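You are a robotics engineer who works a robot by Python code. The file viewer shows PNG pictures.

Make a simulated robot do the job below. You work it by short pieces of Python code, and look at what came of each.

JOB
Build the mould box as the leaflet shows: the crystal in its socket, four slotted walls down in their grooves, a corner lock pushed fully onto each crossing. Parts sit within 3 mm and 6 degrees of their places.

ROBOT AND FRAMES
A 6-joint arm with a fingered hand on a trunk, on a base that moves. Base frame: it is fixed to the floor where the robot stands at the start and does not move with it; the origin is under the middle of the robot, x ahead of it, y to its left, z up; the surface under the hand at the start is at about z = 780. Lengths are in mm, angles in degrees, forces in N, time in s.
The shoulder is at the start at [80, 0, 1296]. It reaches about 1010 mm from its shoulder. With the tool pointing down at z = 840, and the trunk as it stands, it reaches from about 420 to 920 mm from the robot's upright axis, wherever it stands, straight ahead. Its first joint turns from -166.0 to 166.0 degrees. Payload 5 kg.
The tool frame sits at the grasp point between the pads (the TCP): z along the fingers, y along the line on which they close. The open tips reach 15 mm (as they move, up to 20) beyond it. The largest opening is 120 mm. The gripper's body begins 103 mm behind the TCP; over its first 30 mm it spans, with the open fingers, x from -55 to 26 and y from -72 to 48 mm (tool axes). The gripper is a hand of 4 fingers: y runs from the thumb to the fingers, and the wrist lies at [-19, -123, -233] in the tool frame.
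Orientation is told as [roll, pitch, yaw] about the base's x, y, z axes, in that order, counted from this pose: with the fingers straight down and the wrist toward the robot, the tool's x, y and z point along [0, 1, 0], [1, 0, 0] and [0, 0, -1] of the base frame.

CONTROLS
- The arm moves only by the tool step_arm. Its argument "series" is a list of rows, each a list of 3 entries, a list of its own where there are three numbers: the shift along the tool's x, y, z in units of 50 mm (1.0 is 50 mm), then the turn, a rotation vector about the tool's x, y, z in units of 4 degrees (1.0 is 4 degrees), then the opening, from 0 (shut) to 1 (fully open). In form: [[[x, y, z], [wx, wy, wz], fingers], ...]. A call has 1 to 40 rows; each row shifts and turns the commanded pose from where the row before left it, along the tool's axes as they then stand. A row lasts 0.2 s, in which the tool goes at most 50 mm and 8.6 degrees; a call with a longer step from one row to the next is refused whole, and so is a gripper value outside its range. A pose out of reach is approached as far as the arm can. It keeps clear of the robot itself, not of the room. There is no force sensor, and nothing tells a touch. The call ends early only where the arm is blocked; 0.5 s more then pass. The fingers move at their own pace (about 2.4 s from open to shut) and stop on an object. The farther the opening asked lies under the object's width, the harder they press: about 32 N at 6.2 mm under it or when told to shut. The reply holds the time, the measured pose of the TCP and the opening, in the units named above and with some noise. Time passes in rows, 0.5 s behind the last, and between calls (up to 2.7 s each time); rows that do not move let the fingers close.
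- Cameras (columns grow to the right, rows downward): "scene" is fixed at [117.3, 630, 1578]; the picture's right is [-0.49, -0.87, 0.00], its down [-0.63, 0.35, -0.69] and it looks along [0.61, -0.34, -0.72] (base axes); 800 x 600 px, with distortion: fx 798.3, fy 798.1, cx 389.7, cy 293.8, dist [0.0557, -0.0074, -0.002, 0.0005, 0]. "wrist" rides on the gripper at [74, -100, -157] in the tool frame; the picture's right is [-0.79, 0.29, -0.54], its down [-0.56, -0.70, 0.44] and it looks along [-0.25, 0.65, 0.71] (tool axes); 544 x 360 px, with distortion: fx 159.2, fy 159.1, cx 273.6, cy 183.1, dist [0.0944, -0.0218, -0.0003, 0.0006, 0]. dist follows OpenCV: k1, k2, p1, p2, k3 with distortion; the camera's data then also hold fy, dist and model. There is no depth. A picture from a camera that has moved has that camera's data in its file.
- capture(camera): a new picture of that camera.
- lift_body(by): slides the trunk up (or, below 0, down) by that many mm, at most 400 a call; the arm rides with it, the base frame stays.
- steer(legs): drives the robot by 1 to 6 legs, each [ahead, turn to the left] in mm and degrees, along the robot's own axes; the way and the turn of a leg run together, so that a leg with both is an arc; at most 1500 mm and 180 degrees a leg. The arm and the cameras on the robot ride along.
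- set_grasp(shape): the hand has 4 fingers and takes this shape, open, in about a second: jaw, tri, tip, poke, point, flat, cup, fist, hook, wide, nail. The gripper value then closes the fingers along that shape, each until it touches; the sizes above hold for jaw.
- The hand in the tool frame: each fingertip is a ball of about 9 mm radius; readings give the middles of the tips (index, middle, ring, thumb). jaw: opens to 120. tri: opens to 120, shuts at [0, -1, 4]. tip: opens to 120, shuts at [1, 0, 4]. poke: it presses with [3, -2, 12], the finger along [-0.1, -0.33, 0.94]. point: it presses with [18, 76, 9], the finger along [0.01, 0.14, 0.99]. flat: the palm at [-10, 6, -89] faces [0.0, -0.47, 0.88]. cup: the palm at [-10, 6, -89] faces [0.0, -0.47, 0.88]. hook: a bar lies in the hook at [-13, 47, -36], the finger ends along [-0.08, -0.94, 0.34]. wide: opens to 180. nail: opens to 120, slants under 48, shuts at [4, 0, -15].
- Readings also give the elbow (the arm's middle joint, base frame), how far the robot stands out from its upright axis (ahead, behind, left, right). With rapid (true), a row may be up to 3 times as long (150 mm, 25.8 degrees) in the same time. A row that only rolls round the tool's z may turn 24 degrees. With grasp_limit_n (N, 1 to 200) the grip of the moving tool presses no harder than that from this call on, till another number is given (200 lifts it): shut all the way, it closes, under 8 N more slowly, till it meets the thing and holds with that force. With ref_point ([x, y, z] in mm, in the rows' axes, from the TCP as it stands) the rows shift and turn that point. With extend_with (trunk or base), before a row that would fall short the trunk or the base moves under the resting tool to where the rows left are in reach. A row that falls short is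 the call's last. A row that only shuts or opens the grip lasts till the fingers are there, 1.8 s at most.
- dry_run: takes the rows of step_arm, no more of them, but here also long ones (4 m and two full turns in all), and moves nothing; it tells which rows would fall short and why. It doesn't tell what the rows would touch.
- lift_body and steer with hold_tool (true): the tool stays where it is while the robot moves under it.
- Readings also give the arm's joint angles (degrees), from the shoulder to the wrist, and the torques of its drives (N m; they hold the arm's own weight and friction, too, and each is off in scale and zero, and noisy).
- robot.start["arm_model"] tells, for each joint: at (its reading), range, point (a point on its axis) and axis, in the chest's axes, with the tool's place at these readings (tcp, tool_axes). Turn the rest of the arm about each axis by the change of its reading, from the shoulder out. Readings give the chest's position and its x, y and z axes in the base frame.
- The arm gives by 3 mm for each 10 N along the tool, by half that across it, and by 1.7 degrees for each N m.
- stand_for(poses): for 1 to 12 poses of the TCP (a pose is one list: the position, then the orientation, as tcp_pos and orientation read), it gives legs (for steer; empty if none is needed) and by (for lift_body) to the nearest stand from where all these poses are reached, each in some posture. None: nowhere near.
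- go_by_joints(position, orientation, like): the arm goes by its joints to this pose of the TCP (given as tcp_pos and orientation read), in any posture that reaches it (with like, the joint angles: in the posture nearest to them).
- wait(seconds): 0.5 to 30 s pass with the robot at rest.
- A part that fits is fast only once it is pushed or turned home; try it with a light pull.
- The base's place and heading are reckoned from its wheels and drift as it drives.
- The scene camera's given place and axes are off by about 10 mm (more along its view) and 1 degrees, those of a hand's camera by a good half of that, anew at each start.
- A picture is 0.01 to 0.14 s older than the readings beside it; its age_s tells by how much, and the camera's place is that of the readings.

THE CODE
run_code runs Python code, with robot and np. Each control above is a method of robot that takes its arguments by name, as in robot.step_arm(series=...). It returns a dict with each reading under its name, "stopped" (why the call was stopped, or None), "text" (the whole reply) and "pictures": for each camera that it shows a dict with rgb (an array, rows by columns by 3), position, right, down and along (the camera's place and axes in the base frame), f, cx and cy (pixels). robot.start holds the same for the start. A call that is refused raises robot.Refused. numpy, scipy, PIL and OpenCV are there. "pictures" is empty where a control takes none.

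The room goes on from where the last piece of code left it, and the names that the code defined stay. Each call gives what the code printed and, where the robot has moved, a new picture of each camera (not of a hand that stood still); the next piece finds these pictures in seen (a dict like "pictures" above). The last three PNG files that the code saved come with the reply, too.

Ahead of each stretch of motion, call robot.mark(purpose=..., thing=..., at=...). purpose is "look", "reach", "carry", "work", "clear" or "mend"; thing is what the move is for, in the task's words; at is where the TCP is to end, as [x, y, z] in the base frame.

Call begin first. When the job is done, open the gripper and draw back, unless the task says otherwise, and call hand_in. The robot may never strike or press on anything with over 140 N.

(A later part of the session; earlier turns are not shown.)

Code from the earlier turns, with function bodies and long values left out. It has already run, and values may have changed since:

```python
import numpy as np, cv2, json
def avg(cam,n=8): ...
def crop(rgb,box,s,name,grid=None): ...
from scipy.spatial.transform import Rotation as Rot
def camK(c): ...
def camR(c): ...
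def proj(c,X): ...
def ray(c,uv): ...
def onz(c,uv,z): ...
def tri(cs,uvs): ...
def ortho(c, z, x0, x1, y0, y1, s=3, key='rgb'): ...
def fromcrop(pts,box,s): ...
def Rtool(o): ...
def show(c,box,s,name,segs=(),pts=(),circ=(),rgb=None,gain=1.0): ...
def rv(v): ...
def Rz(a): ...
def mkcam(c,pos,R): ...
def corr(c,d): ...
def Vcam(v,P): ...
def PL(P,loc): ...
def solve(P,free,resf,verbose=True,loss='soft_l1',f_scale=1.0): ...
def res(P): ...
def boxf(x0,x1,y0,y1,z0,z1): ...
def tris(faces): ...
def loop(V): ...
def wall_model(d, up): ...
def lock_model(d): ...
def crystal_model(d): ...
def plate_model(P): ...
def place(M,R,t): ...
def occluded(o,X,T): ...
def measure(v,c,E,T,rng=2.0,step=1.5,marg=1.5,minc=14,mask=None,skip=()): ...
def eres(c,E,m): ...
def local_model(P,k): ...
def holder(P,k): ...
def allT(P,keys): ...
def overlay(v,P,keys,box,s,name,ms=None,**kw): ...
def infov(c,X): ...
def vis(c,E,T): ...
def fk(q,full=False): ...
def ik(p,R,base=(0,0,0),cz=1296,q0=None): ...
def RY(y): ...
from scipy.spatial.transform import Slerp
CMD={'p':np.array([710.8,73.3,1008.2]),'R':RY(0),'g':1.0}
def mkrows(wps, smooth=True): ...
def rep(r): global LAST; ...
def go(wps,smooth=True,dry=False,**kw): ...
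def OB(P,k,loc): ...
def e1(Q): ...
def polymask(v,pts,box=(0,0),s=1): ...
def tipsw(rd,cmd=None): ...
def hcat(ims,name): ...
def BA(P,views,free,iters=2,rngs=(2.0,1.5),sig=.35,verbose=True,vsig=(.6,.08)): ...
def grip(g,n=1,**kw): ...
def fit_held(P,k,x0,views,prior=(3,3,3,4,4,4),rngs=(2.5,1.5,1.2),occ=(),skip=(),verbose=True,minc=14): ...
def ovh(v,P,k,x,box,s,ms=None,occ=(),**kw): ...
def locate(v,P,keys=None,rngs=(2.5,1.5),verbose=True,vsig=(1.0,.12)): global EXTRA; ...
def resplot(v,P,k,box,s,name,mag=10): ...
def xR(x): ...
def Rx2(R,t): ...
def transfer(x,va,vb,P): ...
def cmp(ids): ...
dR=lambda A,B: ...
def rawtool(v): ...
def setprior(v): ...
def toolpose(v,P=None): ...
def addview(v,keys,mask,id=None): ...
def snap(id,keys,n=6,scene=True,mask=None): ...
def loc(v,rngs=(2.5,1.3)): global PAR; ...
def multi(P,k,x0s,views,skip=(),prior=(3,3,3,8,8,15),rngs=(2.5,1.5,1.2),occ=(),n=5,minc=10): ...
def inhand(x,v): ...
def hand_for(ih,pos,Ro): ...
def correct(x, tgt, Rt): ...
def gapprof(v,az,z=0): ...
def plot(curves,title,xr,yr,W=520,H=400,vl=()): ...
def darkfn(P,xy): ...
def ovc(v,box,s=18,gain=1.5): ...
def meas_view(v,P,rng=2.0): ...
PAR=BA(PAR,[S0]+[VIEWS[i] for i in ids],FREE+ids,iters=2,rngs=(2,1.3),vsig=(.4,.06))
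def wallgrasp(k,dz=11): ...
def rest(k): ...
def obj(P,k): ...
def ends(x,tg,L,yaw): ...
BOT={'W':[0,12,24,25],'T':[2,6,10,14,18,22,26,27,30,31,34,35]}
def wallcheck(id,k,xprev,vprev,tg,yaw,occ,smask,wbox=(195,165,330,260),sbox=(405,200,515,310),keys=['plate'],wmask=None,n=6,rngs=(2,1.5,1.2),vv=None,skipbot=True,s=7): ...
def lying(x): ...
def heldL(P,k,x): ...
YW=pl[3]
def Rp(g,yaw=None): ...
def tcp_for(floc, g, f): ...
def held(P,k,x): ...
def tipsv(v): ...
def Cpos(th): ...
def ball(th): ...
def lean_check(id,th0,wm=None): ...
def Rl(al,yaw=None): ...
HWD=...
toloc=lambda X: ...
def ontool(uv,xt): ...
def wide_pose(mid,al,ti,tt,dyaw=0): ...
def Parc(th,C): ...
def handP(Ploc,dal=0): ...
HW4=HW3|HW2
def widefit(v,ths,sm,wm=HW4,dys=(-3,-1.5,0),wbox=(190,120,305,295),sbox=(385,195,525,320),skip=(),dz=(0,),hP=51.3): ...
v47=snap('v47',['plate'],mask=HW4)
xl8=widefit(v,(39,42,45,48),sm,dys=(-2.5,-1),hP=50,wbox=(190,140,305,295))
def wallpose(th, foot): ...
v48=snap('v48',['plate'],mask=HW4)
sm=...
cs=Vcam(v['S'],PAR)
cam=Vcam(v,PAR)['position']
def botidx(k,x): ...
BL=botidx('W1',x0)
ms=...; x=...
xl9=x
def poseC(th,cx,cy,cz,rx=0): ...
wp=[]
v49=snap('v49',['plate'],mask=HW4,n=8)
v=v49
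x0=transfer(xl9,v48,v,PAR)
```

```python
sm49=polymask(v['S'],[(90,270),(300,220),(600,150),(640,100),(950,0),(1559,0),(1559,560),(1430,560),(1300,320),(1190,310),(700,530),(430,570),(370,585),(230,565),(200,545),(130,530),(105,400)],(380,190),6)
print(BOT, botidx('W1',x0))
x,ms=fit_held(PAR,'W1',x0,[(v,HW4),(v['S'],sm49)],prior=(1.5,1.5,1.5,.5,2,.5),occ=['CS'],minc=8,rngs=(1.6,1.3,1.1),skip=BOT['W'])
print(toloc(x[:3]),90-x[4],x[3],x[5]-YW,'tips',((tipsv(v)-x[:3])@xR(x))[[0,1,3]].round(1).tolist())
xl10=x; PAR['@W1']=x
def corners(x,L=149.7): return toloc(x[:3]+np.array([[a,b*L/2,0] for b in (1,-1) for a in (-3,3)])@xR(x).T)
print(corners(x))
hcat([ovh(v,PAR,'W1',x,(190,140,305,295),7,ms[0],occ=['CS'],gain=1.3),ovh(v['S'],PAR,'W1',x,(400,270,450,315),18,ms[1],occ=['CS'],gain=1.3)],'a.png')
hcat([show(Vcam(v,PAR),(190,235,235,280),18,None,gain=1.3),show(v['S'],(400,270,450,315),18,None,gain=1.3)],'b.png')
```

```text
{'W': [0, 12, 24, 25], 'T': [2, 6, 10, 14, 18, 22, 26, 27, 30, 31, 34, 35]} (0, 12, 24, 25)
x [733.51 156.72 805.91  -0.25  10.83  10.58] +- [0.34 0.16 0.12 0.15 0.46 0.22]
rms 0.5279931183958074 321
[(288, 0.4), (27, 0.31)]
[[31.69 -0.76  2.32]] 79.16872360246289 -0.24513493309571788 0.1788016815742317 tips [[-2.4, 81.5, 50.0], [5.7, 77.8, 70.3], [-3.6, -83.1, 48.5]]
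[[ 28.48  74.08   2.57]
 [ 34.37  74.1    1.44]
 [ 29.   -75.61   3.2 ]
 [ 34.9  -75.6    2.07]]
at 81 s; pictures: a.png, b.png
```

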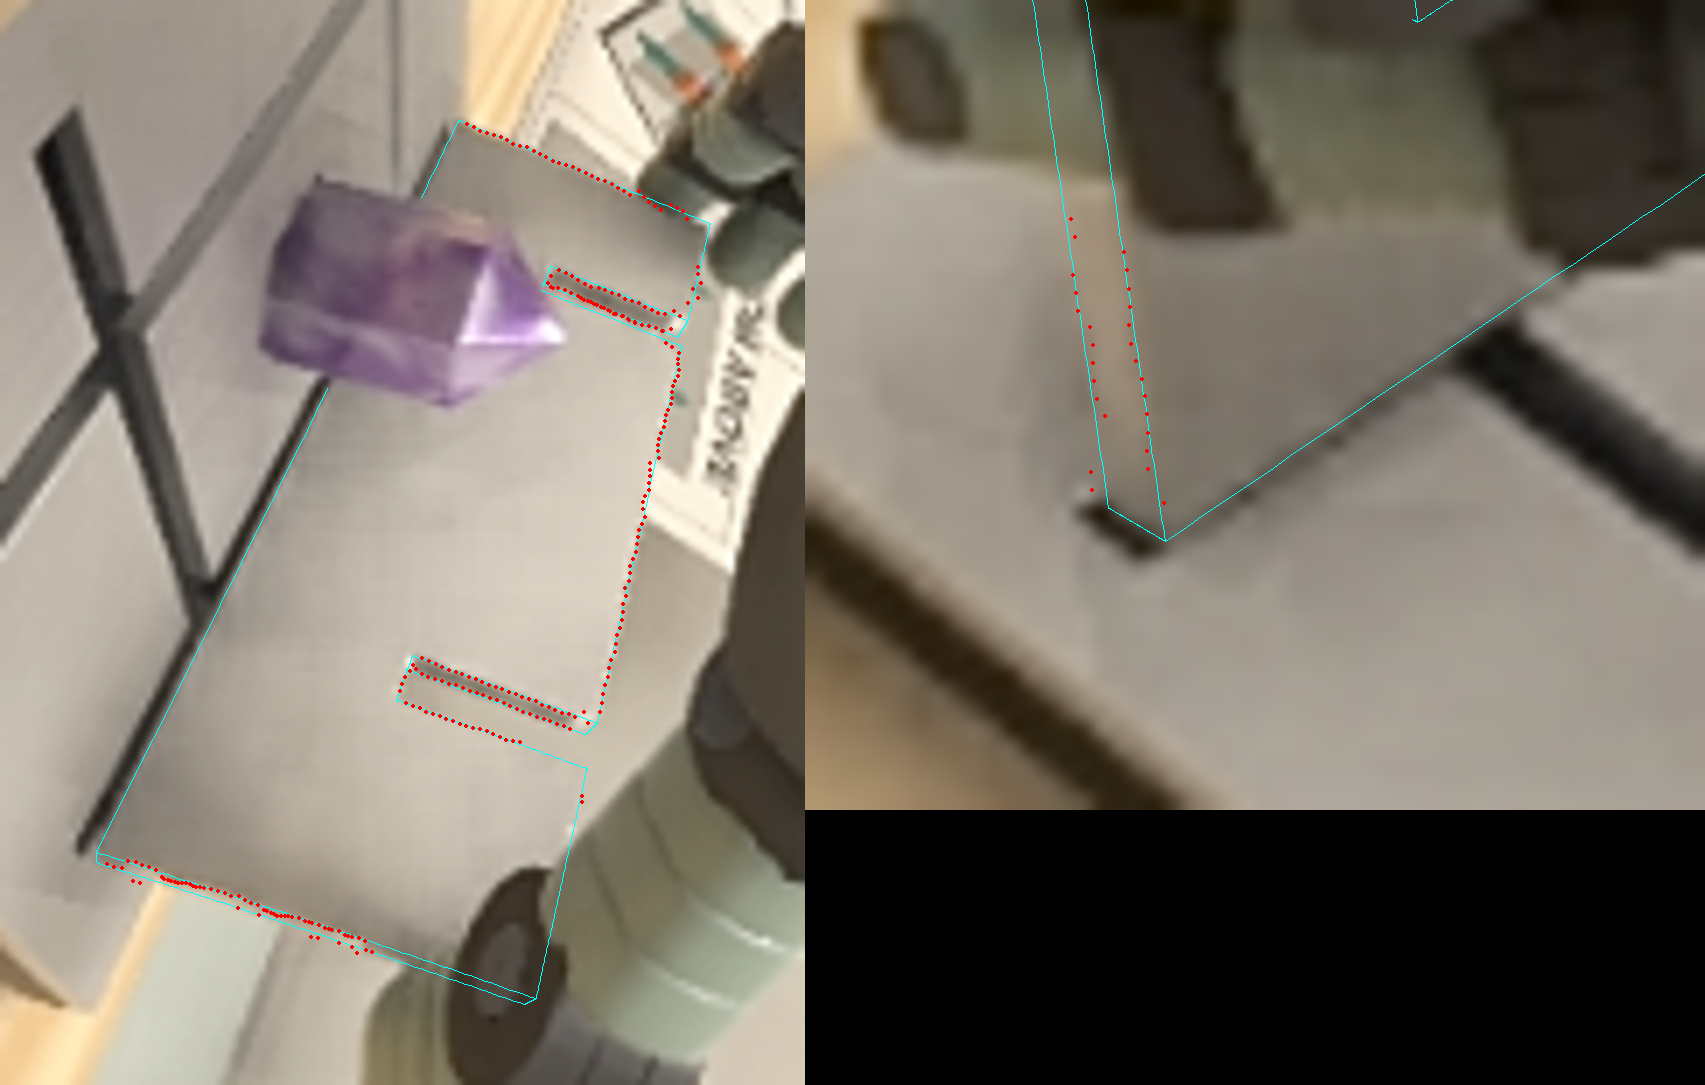

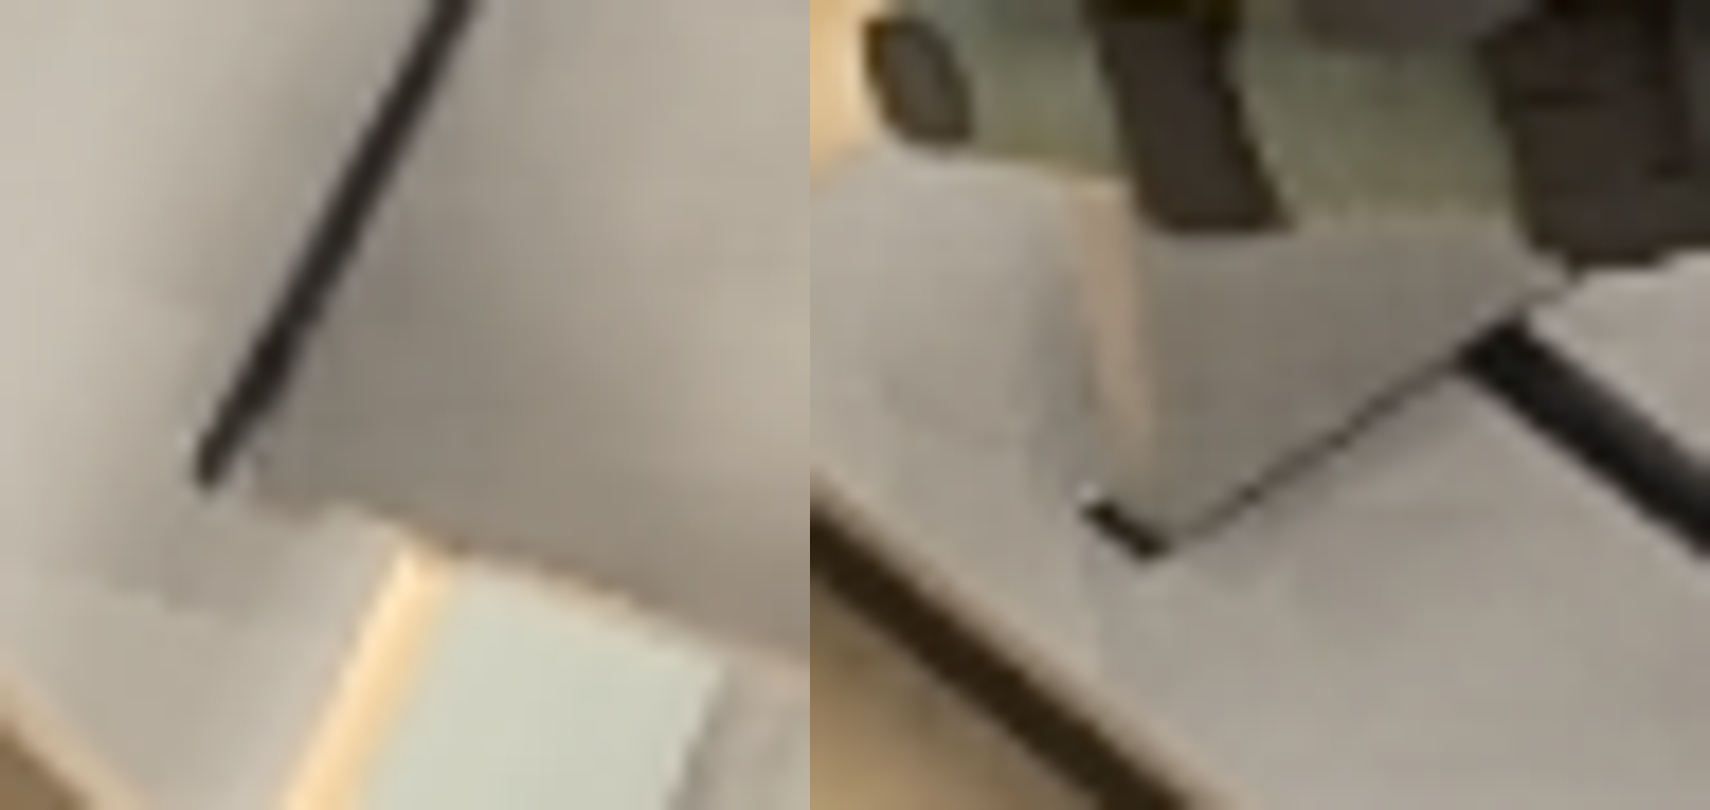

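```python
xa=(xl10*.6+x0*.4)
wp=[]
for th,cx,cy,cz,n in ((80,35.9,0,.8,2),(81,36.0,0,-1.2,2),(85,36.1,0,-3.1,3)):
    xt=poseC(th,cx,cy,cz); wp.append((*correct(xa,xt[:3],xR(xt)),.79,n))
robot.mark(purpose='mend',thing='fallen white slotted wall',at=[round(float(a),1) for a in wp[-1][0]])
go(wp)
v50=snap('v50',['plate'],mask=HW4,n=8); v=v50
PAR['@W1']=transfer(xa,v49,v,PAR); v['occ']=['plate','CS','@W1']; loc(v)
x0=transfer(xa,v49,v,PAR); print('carried',toloc(x0[:3]),90-x0[4],x0[3],x0[5]-YW)
x,ms=fit_held(PAR,'W1',x0,[(v,HW4),(v['S'],sm49)],prior=(1.5,1.5,2,.7,2,.5),occ=['CS'],minc=8,rngs=(2,1.5,1.1),skip=BOT['W'])
print(toloc(x[:3]),90-x[4],x[3],x[5]-YW,'tips',((tipsv(v)-x[:3])@xR(x))[[0,1,3]].round(1).tolist())
xl11=x; PAR['@W1']=x; print(corners(x))
hcat([ovh(v,PAR,'W1',x,(190,140,305,295),7,ms[0],occ=['CS'],gain=1.3),ovh(v['S'],PAR,'W1',x,(400,270,450,315),18,ms[1],occ=['CS'],gain=1.3)],'a.png')
hcat([show(Vcam(v,PAR),(190,235,235,280),18,None,gain=1.3),show(v['S'],(400,270,450,315),18,None,gain=1.3)],'b.png')
```

```text
t 83.3 stopped None tcp [741.1, 158.0, 853.1] [-68.2, -3.2, 100.0] err [ 0.55 -1.33  1.14] [-0.3  -0.14  0.05] width 144.7
   tips [[7.4, 81.0, -3.5], [-14.5, 78.5, -1.5], [-35.9, 75.7, -2.0], [-0.1, -83.4, -6.2]] q [0.5, 14.2, 0.0, 88.8, 62.1, -57.2, -137.0] tau [0.73, 18.86, 2.3, 7.6, 1.57, 0.95, 0.09] chest [-0.1, 0.2, 1295.2]
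v50 [-0.31 -0.26  0.66 -0.05 -0.03  0.05] +- [0.14 0.13 0.17 0.05 0.04 0.03]
rms 0.4139610959400427 552
v50 {'plate': (546, 0.28)}
tool-cmd [ 0.62 -0.18 -0.14] [-0.16 -0.11  0.  ]
carried [[32.62  0.09 -2.71]] 84.99601882012782 0.07475478235370371 0.06452288751650492
x [734.66 157.72 800.48   0.1    4.61  10.56] +- [0.33 0.16 0.12 0.15 0.45 0.22]
rms 0.5568613911299026 327
[(291, 0.43), (30, 0.38)]
[[33.    0.01 -3.11]] 85.39155143133378 0.09743355858170398 0.15531891570169165 tips [[-2.5, 81.6, 50.3], [5.8, 77.8, 70.5], [-3.9, -83.0, 48.8]]
[[ 29.81  74.86  -2.74]
 [ 35.79  74.87  -3.22]
 [ 30.21 -74.84  -2.99]
 [ 36.19 -74.83  -3.48]]
at 83 s; pictures: scene, wrist, a.png, b.png
```

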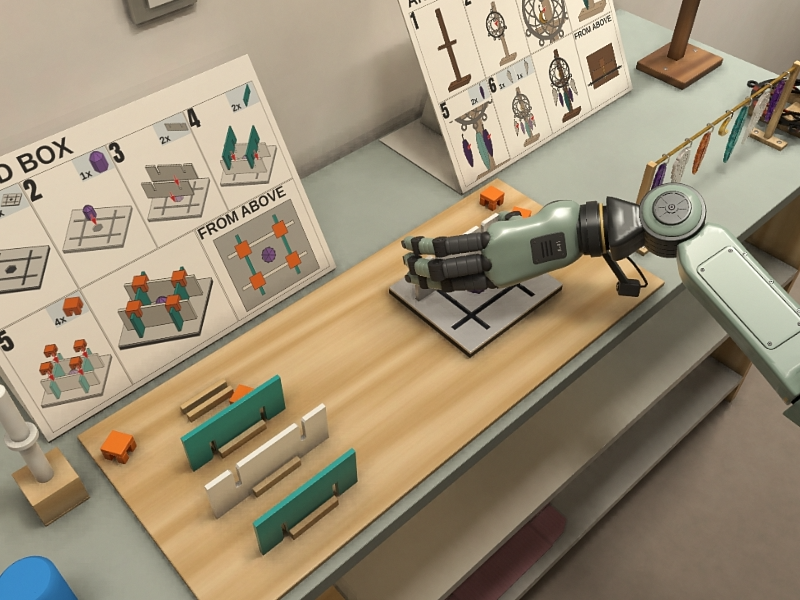

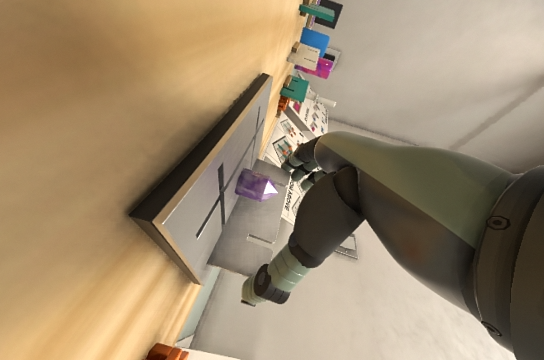

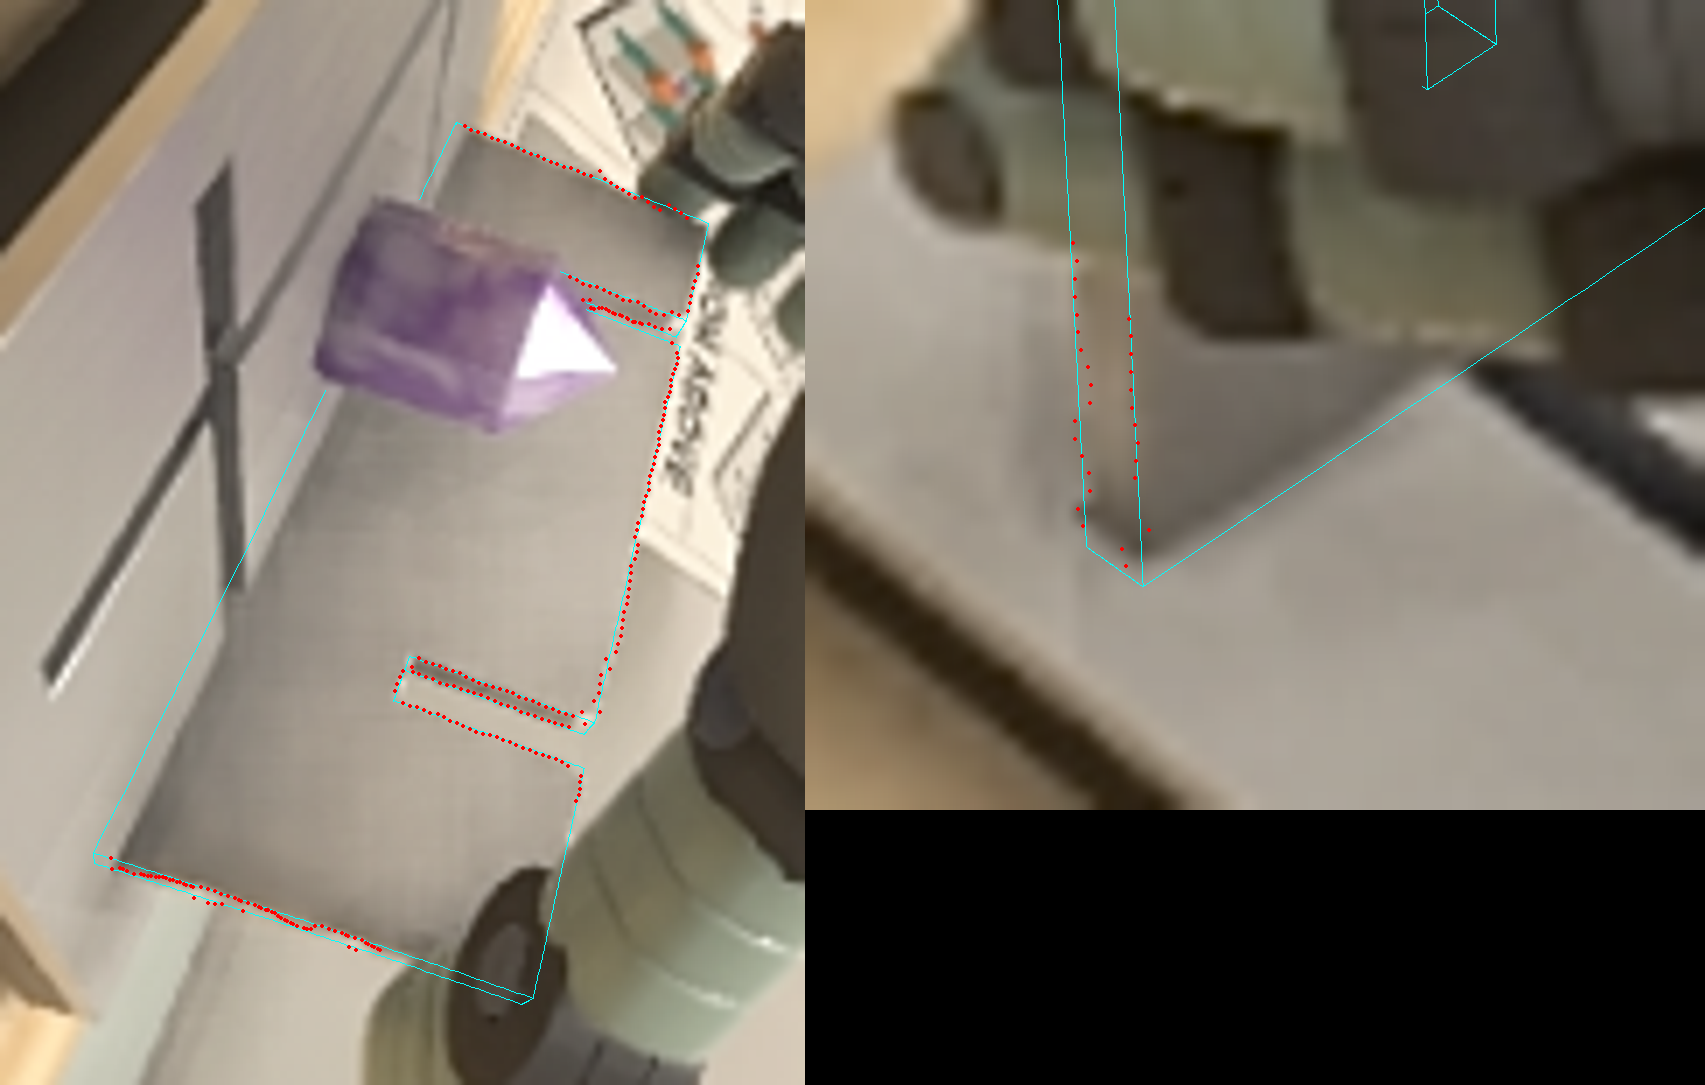

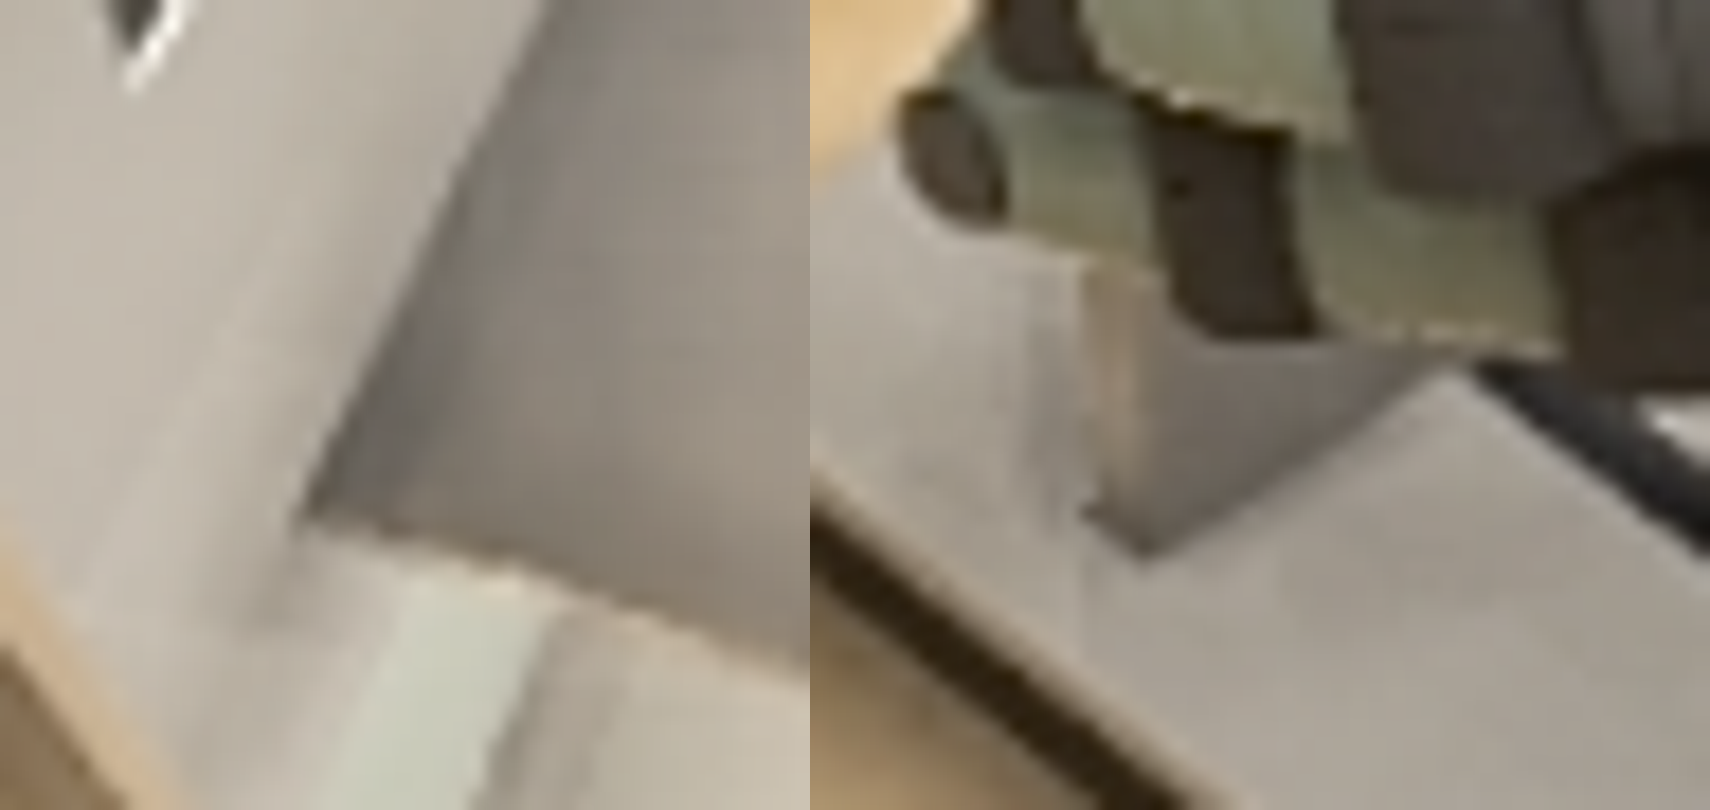

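```python
xb=(xl11+x0)/2
xt=poseC(90,35.94,0,-3.1); w_=correct(xb,xt[:3],xR(xt)); print('cam',toloc(w_[0]+w_[1]@[74,-100,-157]))
robot.mark(purpose='mend',thing='fallen white slotted wall',at=[round(float(a),1) for a in w_[0]])
go([(*w_,.79,3)])
v51=snap('v51',['plate'],mask=HW4,n=8); v=v51
PAR['@W1']=transfer(xb,v50,v,PAR); v['occ']=['plate','CS','@W1']; loc(v)
x0=transfer(xb,v50,v,PAR); print('carried',toloc(x0[:3]),90-x0[4],x0[3],x0[5]-YW)
x,ms=fit_held(PAR,'W1',x0,[(v,HW4),(v['S'],sm49)],prior=(1.5,1.5,2,.7,2,.5),occ=['CS'],minc=8,rngs=(2,1.5,1.1),skip=BOT['W'])
print(toloc(x[:3]),90-x[4],x[3],x[5]-YW,'tips',((tipsv(v)-x[:3])@xR(x))[[0,1,3]].round(1).tolist())
xl12=x; PAR['@W1']=x; print(corners(x))
hcat([ovh(v,PAR,'W1',x,(190,140,305,295),7,ms[0],occ=['CS'],gain=1.3),ovh(v['S'],PAR,'W1',x,(400,200,520,315),8,ms[1],occ=['CS'],gain=1.3)],'a.png')
```

```text
cam [[-137.38  -96.96   17.86]]
t 84.4 stopped None tcp [736.2, 159.3, 851.2] [-72.5, -3.5, 100.3] err [-0.22  0.71 -0.91] [-0.05  0.42  0.19] width 144.8
   tips [[7.4, 81.0, -3.5], [-14.5, 78.5, -1.5], [-35.9, 75.7, -2.0], [0.0, -83.9, -6.0]] q [0.8, 12.5, 0.0, 88.2, 67.2, -54.5, -144.2] tau [0.46, 17.23, 2.43, 7.35, 1.31, 0.76, 0.14] chest [-0.4, 0.2, 1295.2]
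v51 [ 0.45  0.67  0.51 -0.01  0.02  0.  ] +- [0.16 0.18 0.26 0.06 0.04 0.04]
rms 0.6793408774901498 513
v51 {'plate': (507, 0.54)}
tool-cmd [ 0.59 -0.3  -0.37] [-0.09  0.23  0.22]
carried [[32.59 -0.   -3.36]] 89.68309495113772 0.1320535650883254 0.2324714726760071
x [734.4  157.82 800.21   0.19   1.06  10.61] +- [0.32 0.16 0.11 0.15 0.44 0.22]
rms 0.5256361968555613 330
[(293, 0.41), (31, 0.28)]
[[32.77  0.17 -3.38]] 88.93659232725436 0.19354557197764866 0.20773484986481705 tips [[-3.4, 81.4, 50.0], [4.6, 77.7, 70.3], [-4.4, -83.7, 48.5]]
[[ 29.5   75.    -3.07]
 [ 35.5   75.03  -3.18]
 [ 30.03 -74.69  -3.57]
 [ 36.03 -74.67  -3.69]]
at 84 s; pictures: scene, wrist, a.png
```

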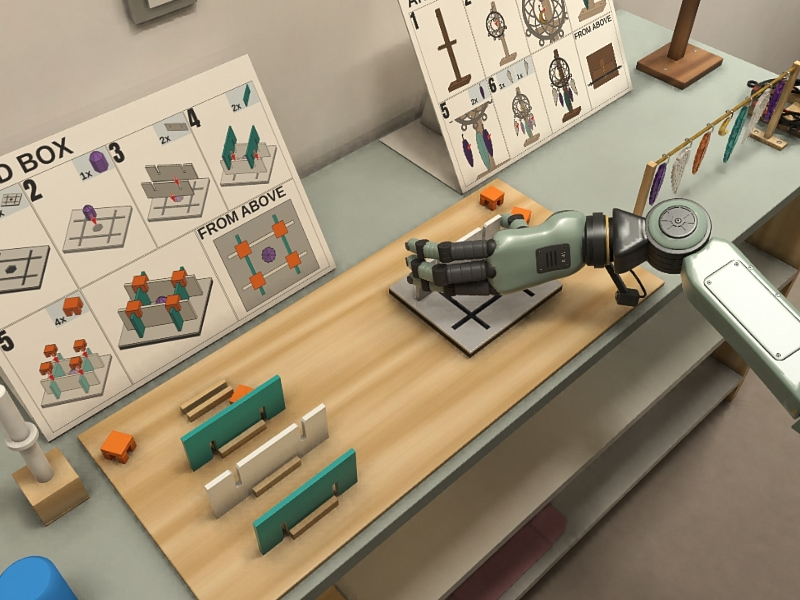

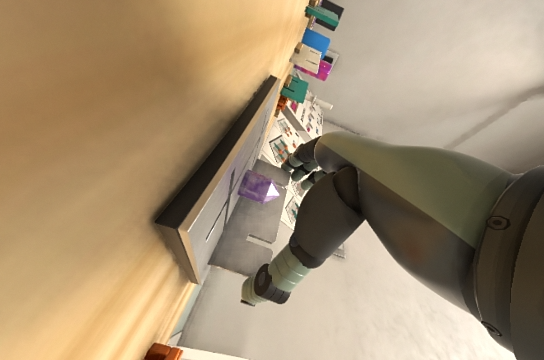

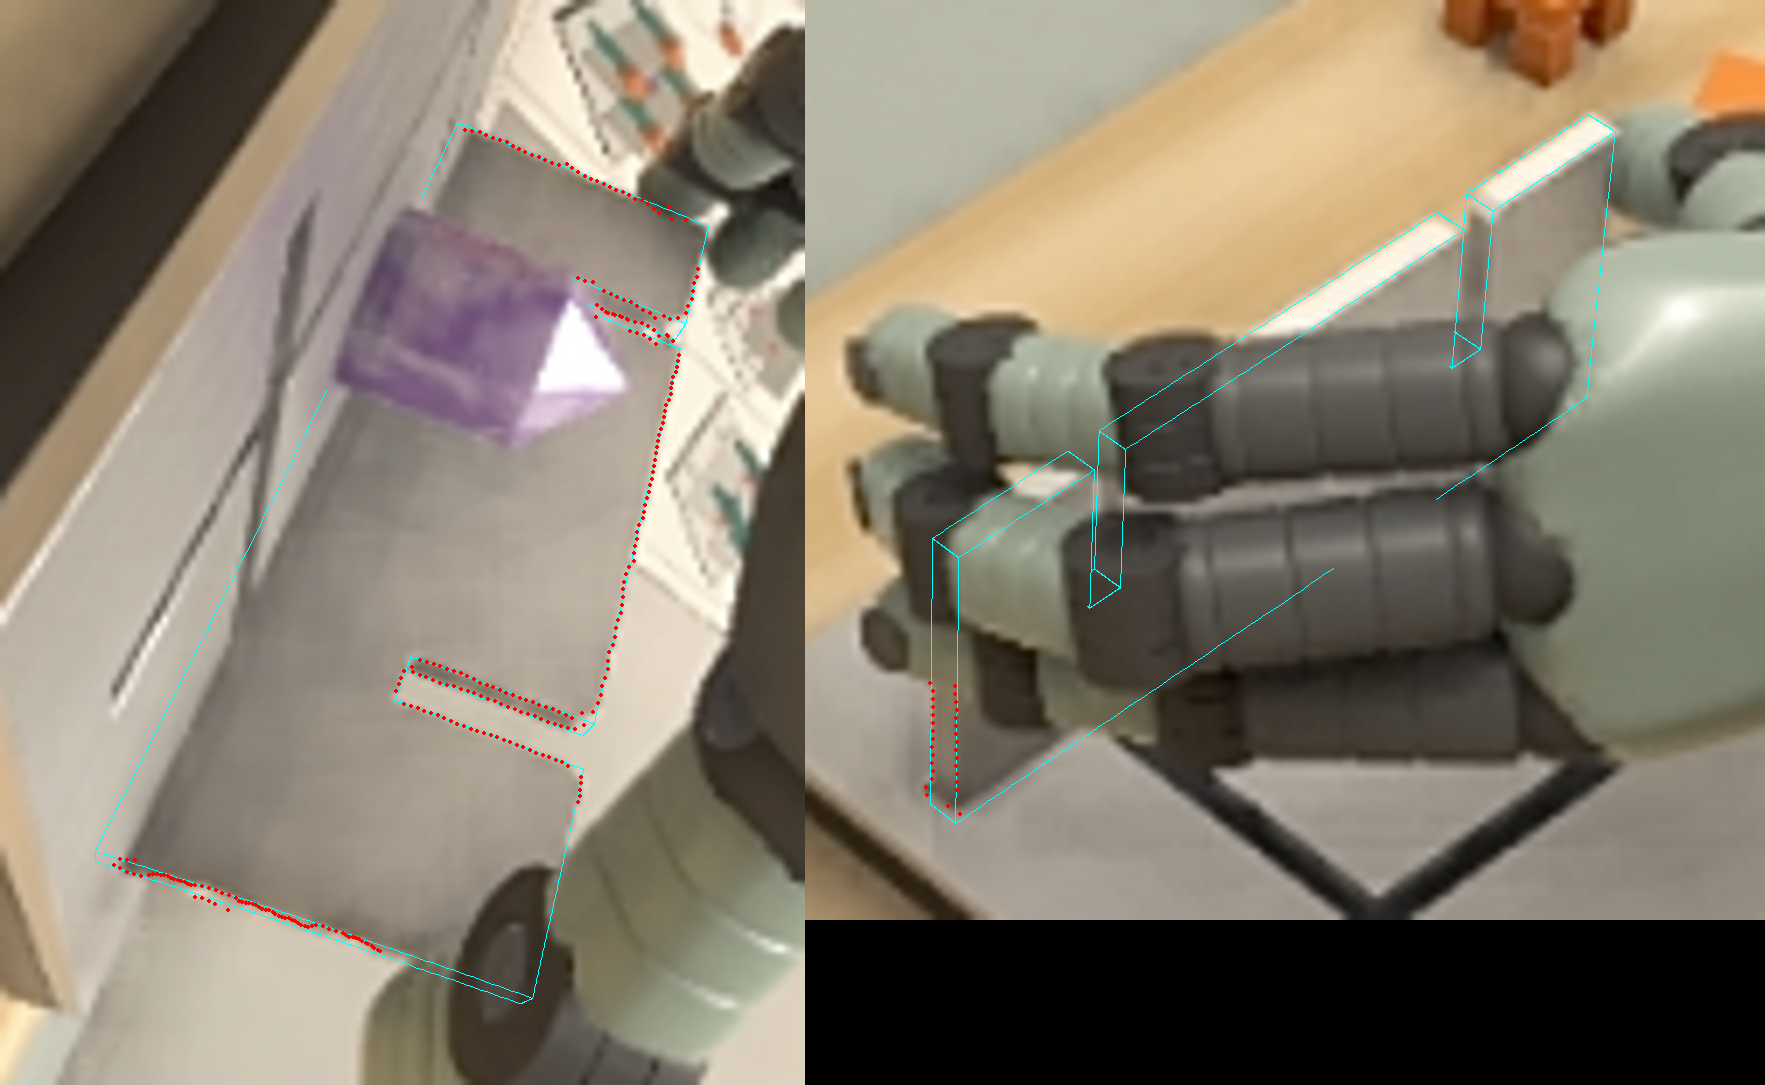

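```python
robot.mark(purpose='clear',thing='first white slotted wall',at=[round(float(a),1) for a in CMD['p']])
Z=[0,0,0]
r=robot.step_arm(series=[[Z,Z,g] for g in (.79,.79,.81,.83,.85,.87,.90,.93)],grasp_limit_n=1.5); CMD['g']=.93; rep(r)
v52=snap('v52',['plate'],mask=HW4,n=6); v=v52
v['occ']=['plate','CS','@W1']; loc(v)
sm52=sm49|polymask(v['S'],[(30,300),(440,320),(730,300),(760,90),(959,90),(959,780),(400,780),(50,700)],(400,200),8)
sm52=polymask(v['S'],[(10,300),(440,320),(730,300),(760,240),(805,230),(815,90),(959,90),(959,780),(400,780),(170,740),(20,700)],(400,200),8)
x,ms=fit_held(PAR,'W1',xl12,[(v,HW4),(v['S'],sm52)],prior=(1.5,1.5,2,.7,2,.5),occ=['CS'],minc=8,rngs=(2,1.5,1.1),skip=BOT['W'])
print(toloc(x[:3]),90-x[4],x[3],x[5]-YW,'tips',((tipsv(v)-x[:3])@xR(x)).round(1).tolist())
xl13=x; PAR['@W1']=x; print(corners(x))
hcat([ovh(v,PAR,'W1',x,(190,140,305,335),6,ms[0],occ=['CS'],gain=1.3),ovh(v['S'],PAR,'W1',x,(400,200,520,315),8,ms[1],occ=['CS'],gain=1.3)],'a.png')
```

```text
t 87.1 stopped None tcp [736.4, 159.2, 850.7] [-73.1, -3.2, 100.3] err [-0.02  0.61 -1.41] [-0.24 -0.22  0.16] width 166.6
   tips [[8.3, 92.5, -13.5], [-14.2, 92.4, -12.3], [-36.1, 93.1, -17.7], [-0.5, -93.9, -13.1]] q [0.8, 12.4, 0.0, 88.2, 67.3, -54.3, -144.8] tau [0.28, 17.66, 2.61, 7.99, 1.51, 0.67, 0.1] chest [-0.1, 0.1, 1295.2]
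v52 [ 0.03  0.66  0.99  0.02 -0.06 -0.03] +- [0.16 0.16 0.25 0.06 0.04 0.03]
rms 0.555540144431274 519
v52 {'plate': (513, 0.41)}
tool-cmd [ 1.57 -0.23 -0.91] [-0.31 -0.1   0.19]
x [734.45 157.99 799.56  -0.06   0.47  10.54] +- [0.31 0.14 0.09 0.12 0.37 0.11]
rms 0.4305512135140602 400
[(283, 0.34), (111, 0.27)]
[[32.84  0.32 -4.03]] 89.5280641047206 -0.06244055015278749 0.13254816691803661 tips [[-11.9, 92.3, 52.7], [-4.3, 91.0, 73.9], [-3.3, 90.4, 96.5], [-9.6, -94.3, 50.6]]
[[ 29.67  75.17  -4.09]
 [ 35.67  75.18  -4.13]
 [ 30.02 -74.53  -3.92]
 [ 36.02 -74.52  -3.97]]
at 87 s; pictures: scene, wrist, a.png
```

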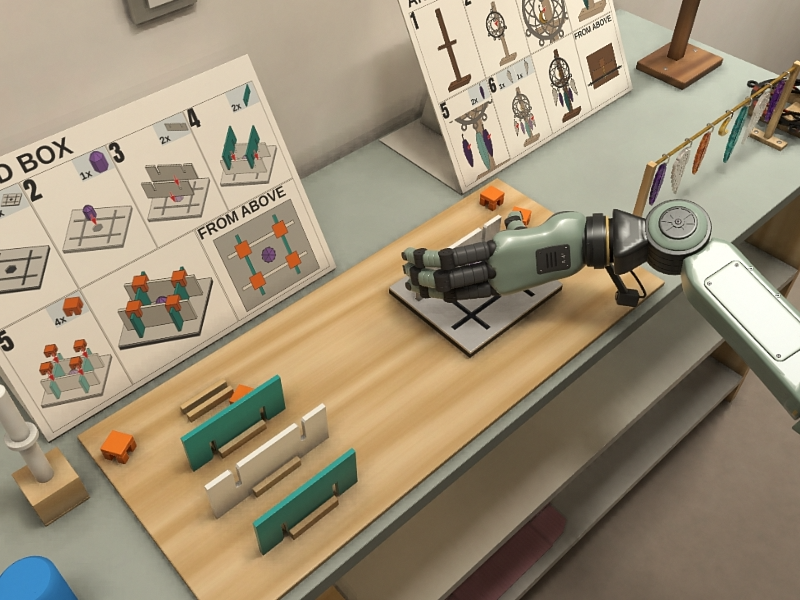

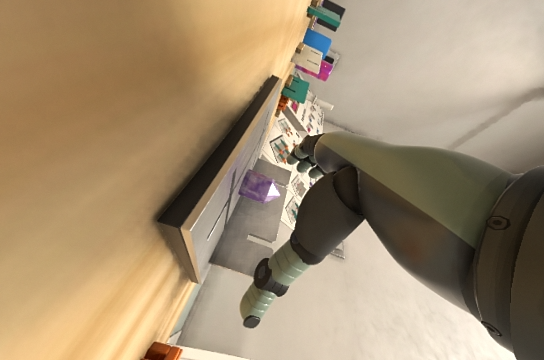

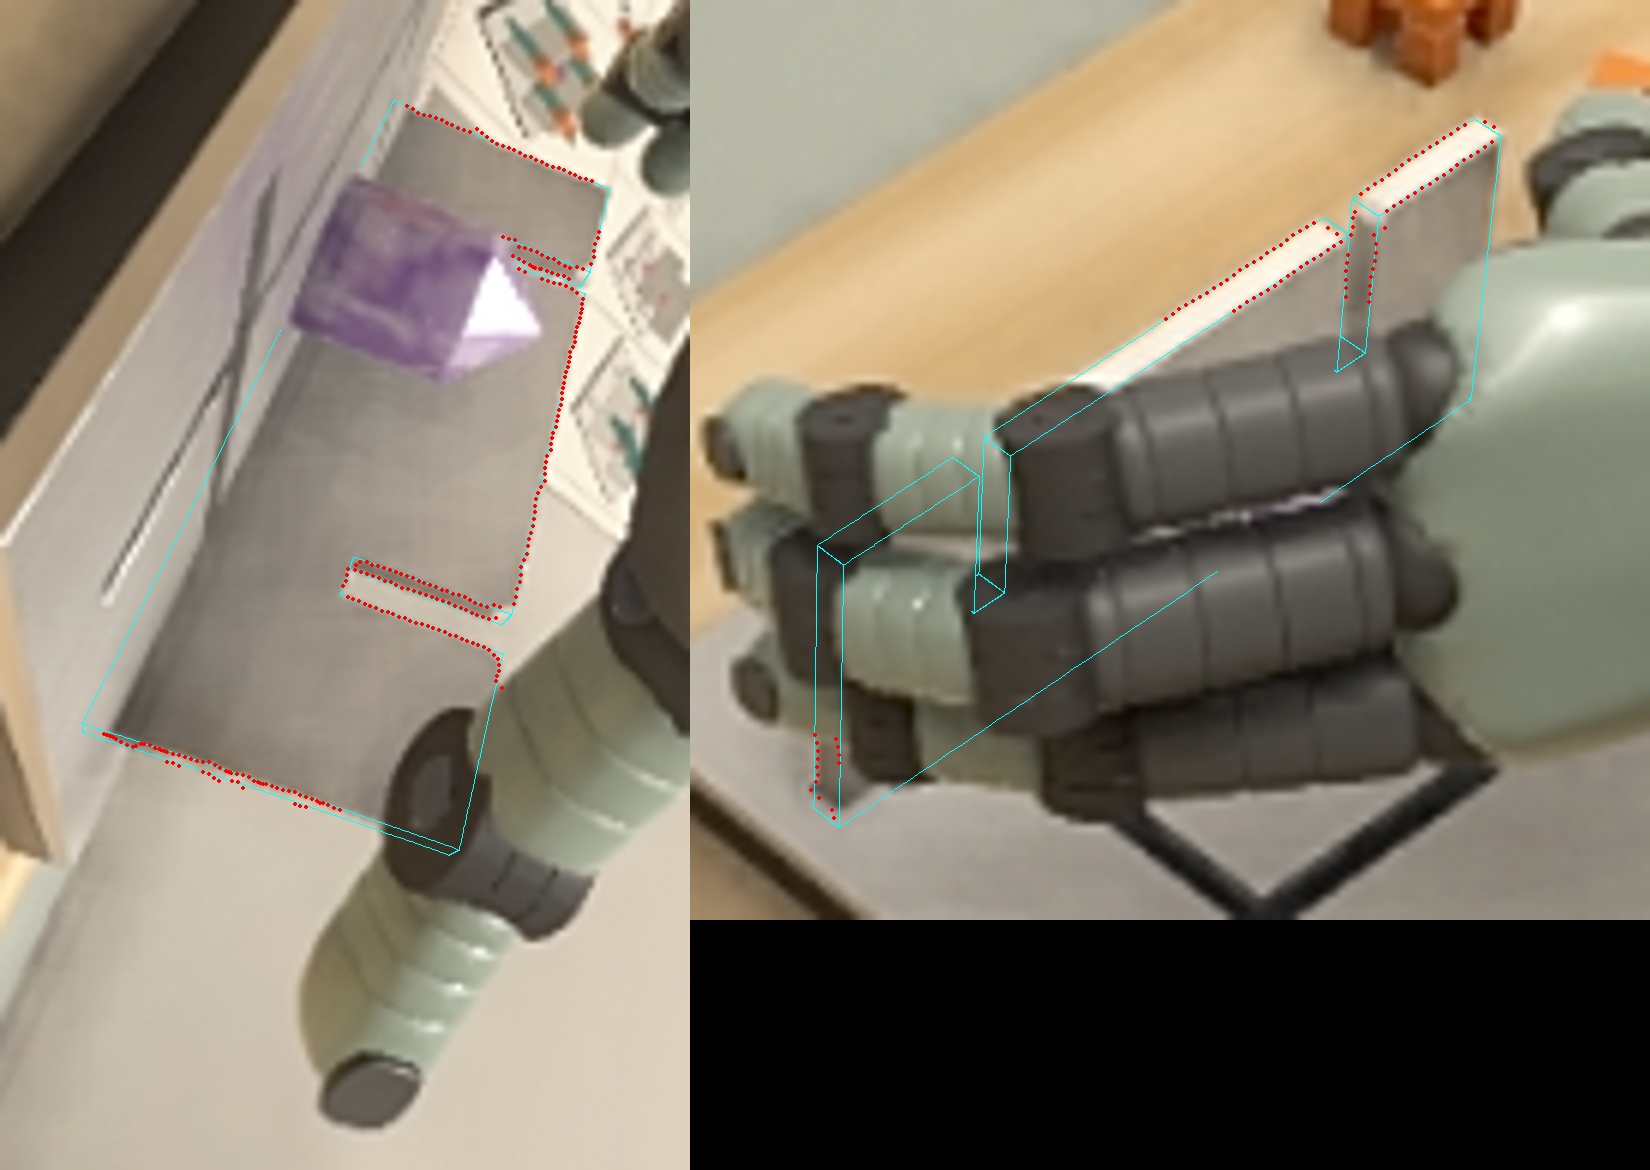

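```python
TI,TT=(8.0,81.5,-3.8),(-0.2,-83.8,-6.0)
l2=toloc(np.r_[PAR['W2'][:2],PAR['bz'][0]+PAR['wd'][1]])[0]; print(l2,PAR['wd'],PAR['td'])
ph,Rh=wide_pose(l2+[0,0,20],0,TI,TT,dyaw=0.1)
for lo in (l2+[0,0,20],l2+[0,0,-9],(-33,0,70),(-33,0,47)):
    print(ik(*wide_pose(lo,0,TI,TT),q0=[20,30,0,80,40,-90,-90]))
p1=CMD['p']+Rz(YW)@[-6,0,48]
S=Slerp([0,1],Rot.from_matrix([CMD['R'],Rh]))
p2=PL(PAR,[(-5,90,112)])[0]; p3=ph+Rz(YW)@[3,-45,22]
wps=[(p1,S(.06).as_matrix(),.93,4),(p2,S(.5).as_matrix(),.93,5),(p3,S(.97).as_matrix(),.93,7),(ph,Rh,.93,3)]
go(wps,dry=True);
```

```text
[-44.69 361.46  46.16] [74.87 59.57  2.99 42.08  3.44 30.32] [62.35 59.31  2.97 32.87  3.65 30.11]
(array([-34.41,  48.46,   0.  ,  54.93,  33.27, -85.08, -60.59]), np.float64(1.7829562087466314e-13))
(array([-34.41,  47.95,   0.  ,  51.05,  33.55, -81.42, -63.02]), np.float64(5.108373040311401e-13))
(array([  -2.29,   41.42,    0.  ,   69.23,   40.27, -109.37,  -80.97]), np.float64(7.702288665717536e-12))
(array([  -2.29,   40.57,    0.  ,   66.87,   39.6 , -106.92,  -83.13]), np.float64(3.224999754957295e-13))
20 every row is in reach
fingertips at the last pose, as now bent (base frame): [[576.0, 590.0, 878.0], [598.0, 593.0, 877.0], [620.0, 597.0, 882.0], [609.0, 407.0, 876.0]]
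at 87 s; pictures: scene, wrist
```

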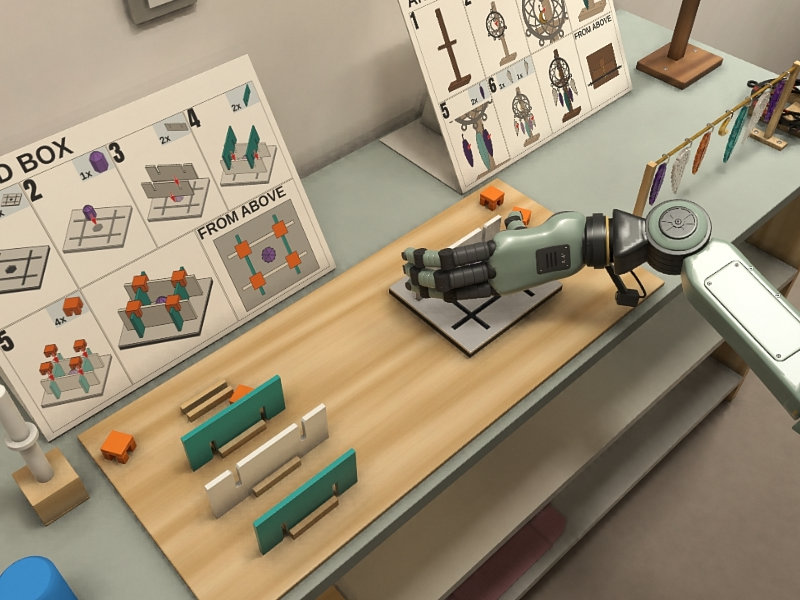

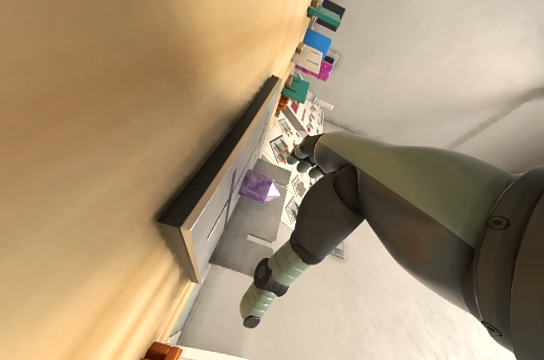

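```python
robot.mark(purpose='reach',thing='second white slotted wall',at=[round(float(a),1) for a in ph])
go(wps)
v53=snap('v53',['W2','T1','T2'],mask=HW4|HWD,n=6); v=v53
v['occ']=['W2','T1','T2']; loc(v)
c=Vcam(v,PAR)
overlay(v,PAR,['W2','T1','T2'],(100,60,360,350),5,'b.png',circ=[(t,9) for t in tipsv(v)],gain=1.2)
PAR['@W1']=np.r_[PL(PAR,[(32.9,0.2,-3.7)])[0],0,0,YW]
x,ms=fit_held(PAR,'W1',PAR['@W1'],[(v['S'],np.zeros((600,800),bool))],prior=(.5,.5,2,.7,2,.3),occ=['CS'],minc=8,rngs=(2,1.5,1.1),skip=BOT['W']); print(toloc(x[:3]),x[3:])
ovh(v['S'],PAR,'W1',x,(385,195,570,360),7,ms[0],occ=['CS']).save('s.png')
print(toloc(tipsv(v))-l2)
```

```text
t 91.6 stopped None tcp [596.8, 498.5, 864.7] [0.0, -0.8, 97.7] err [ 0.11 -2.41 -0.17] [ 0.04 -0.01  0.04] width 166.9
   tips [[8.3, 92.5, -13.5], [-14.0, 93.0, -12.0], [-36.1, 93.1, -17.7], [0.2, -93.7, -13.9]] q [-34.3, 48.3, 0.0, 55.2, 33.3, -85.3, -60.8] tau [-0.34, 29.78, 2.48, 7.29, 1.11, 0.64, -0.02] chest [-0.2, 0.2, 1295.2]
v53 [ 0.03  0.02 -0.46 -0.03  0.03  0.  ] +- [0.23 0.25 0.26 0.06 0.06 0.06]
rms 0.3248346708095156 458
v53 {'W2': (215, 0.32), 'T1': (29, 0.21), 'T2': (208, 0.35)}
tool-cmd [ 0.01 -2.21 -0.57] [ 0.03 -0.18  0.03]
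x [734.54 157.88 799.51  -0.6   -0.29  10.73] +- [0.41 0.33 0.56 0.38 0.47 0.11]
rms 0.6273281397429373 160
[(154, 0.48)]
[[32.91  0.19 -4.08]] [-0.6  -0.29 10.73]
[[ -0.4   91.45  29.26]
 [ 21.9   90.91  27.84]
 [ 43.96  89.89  33.6 ]
 [ -1.11 -94.91  27.19]]
at 92 s; pictures: scene, wrist, b.png, s.png
```

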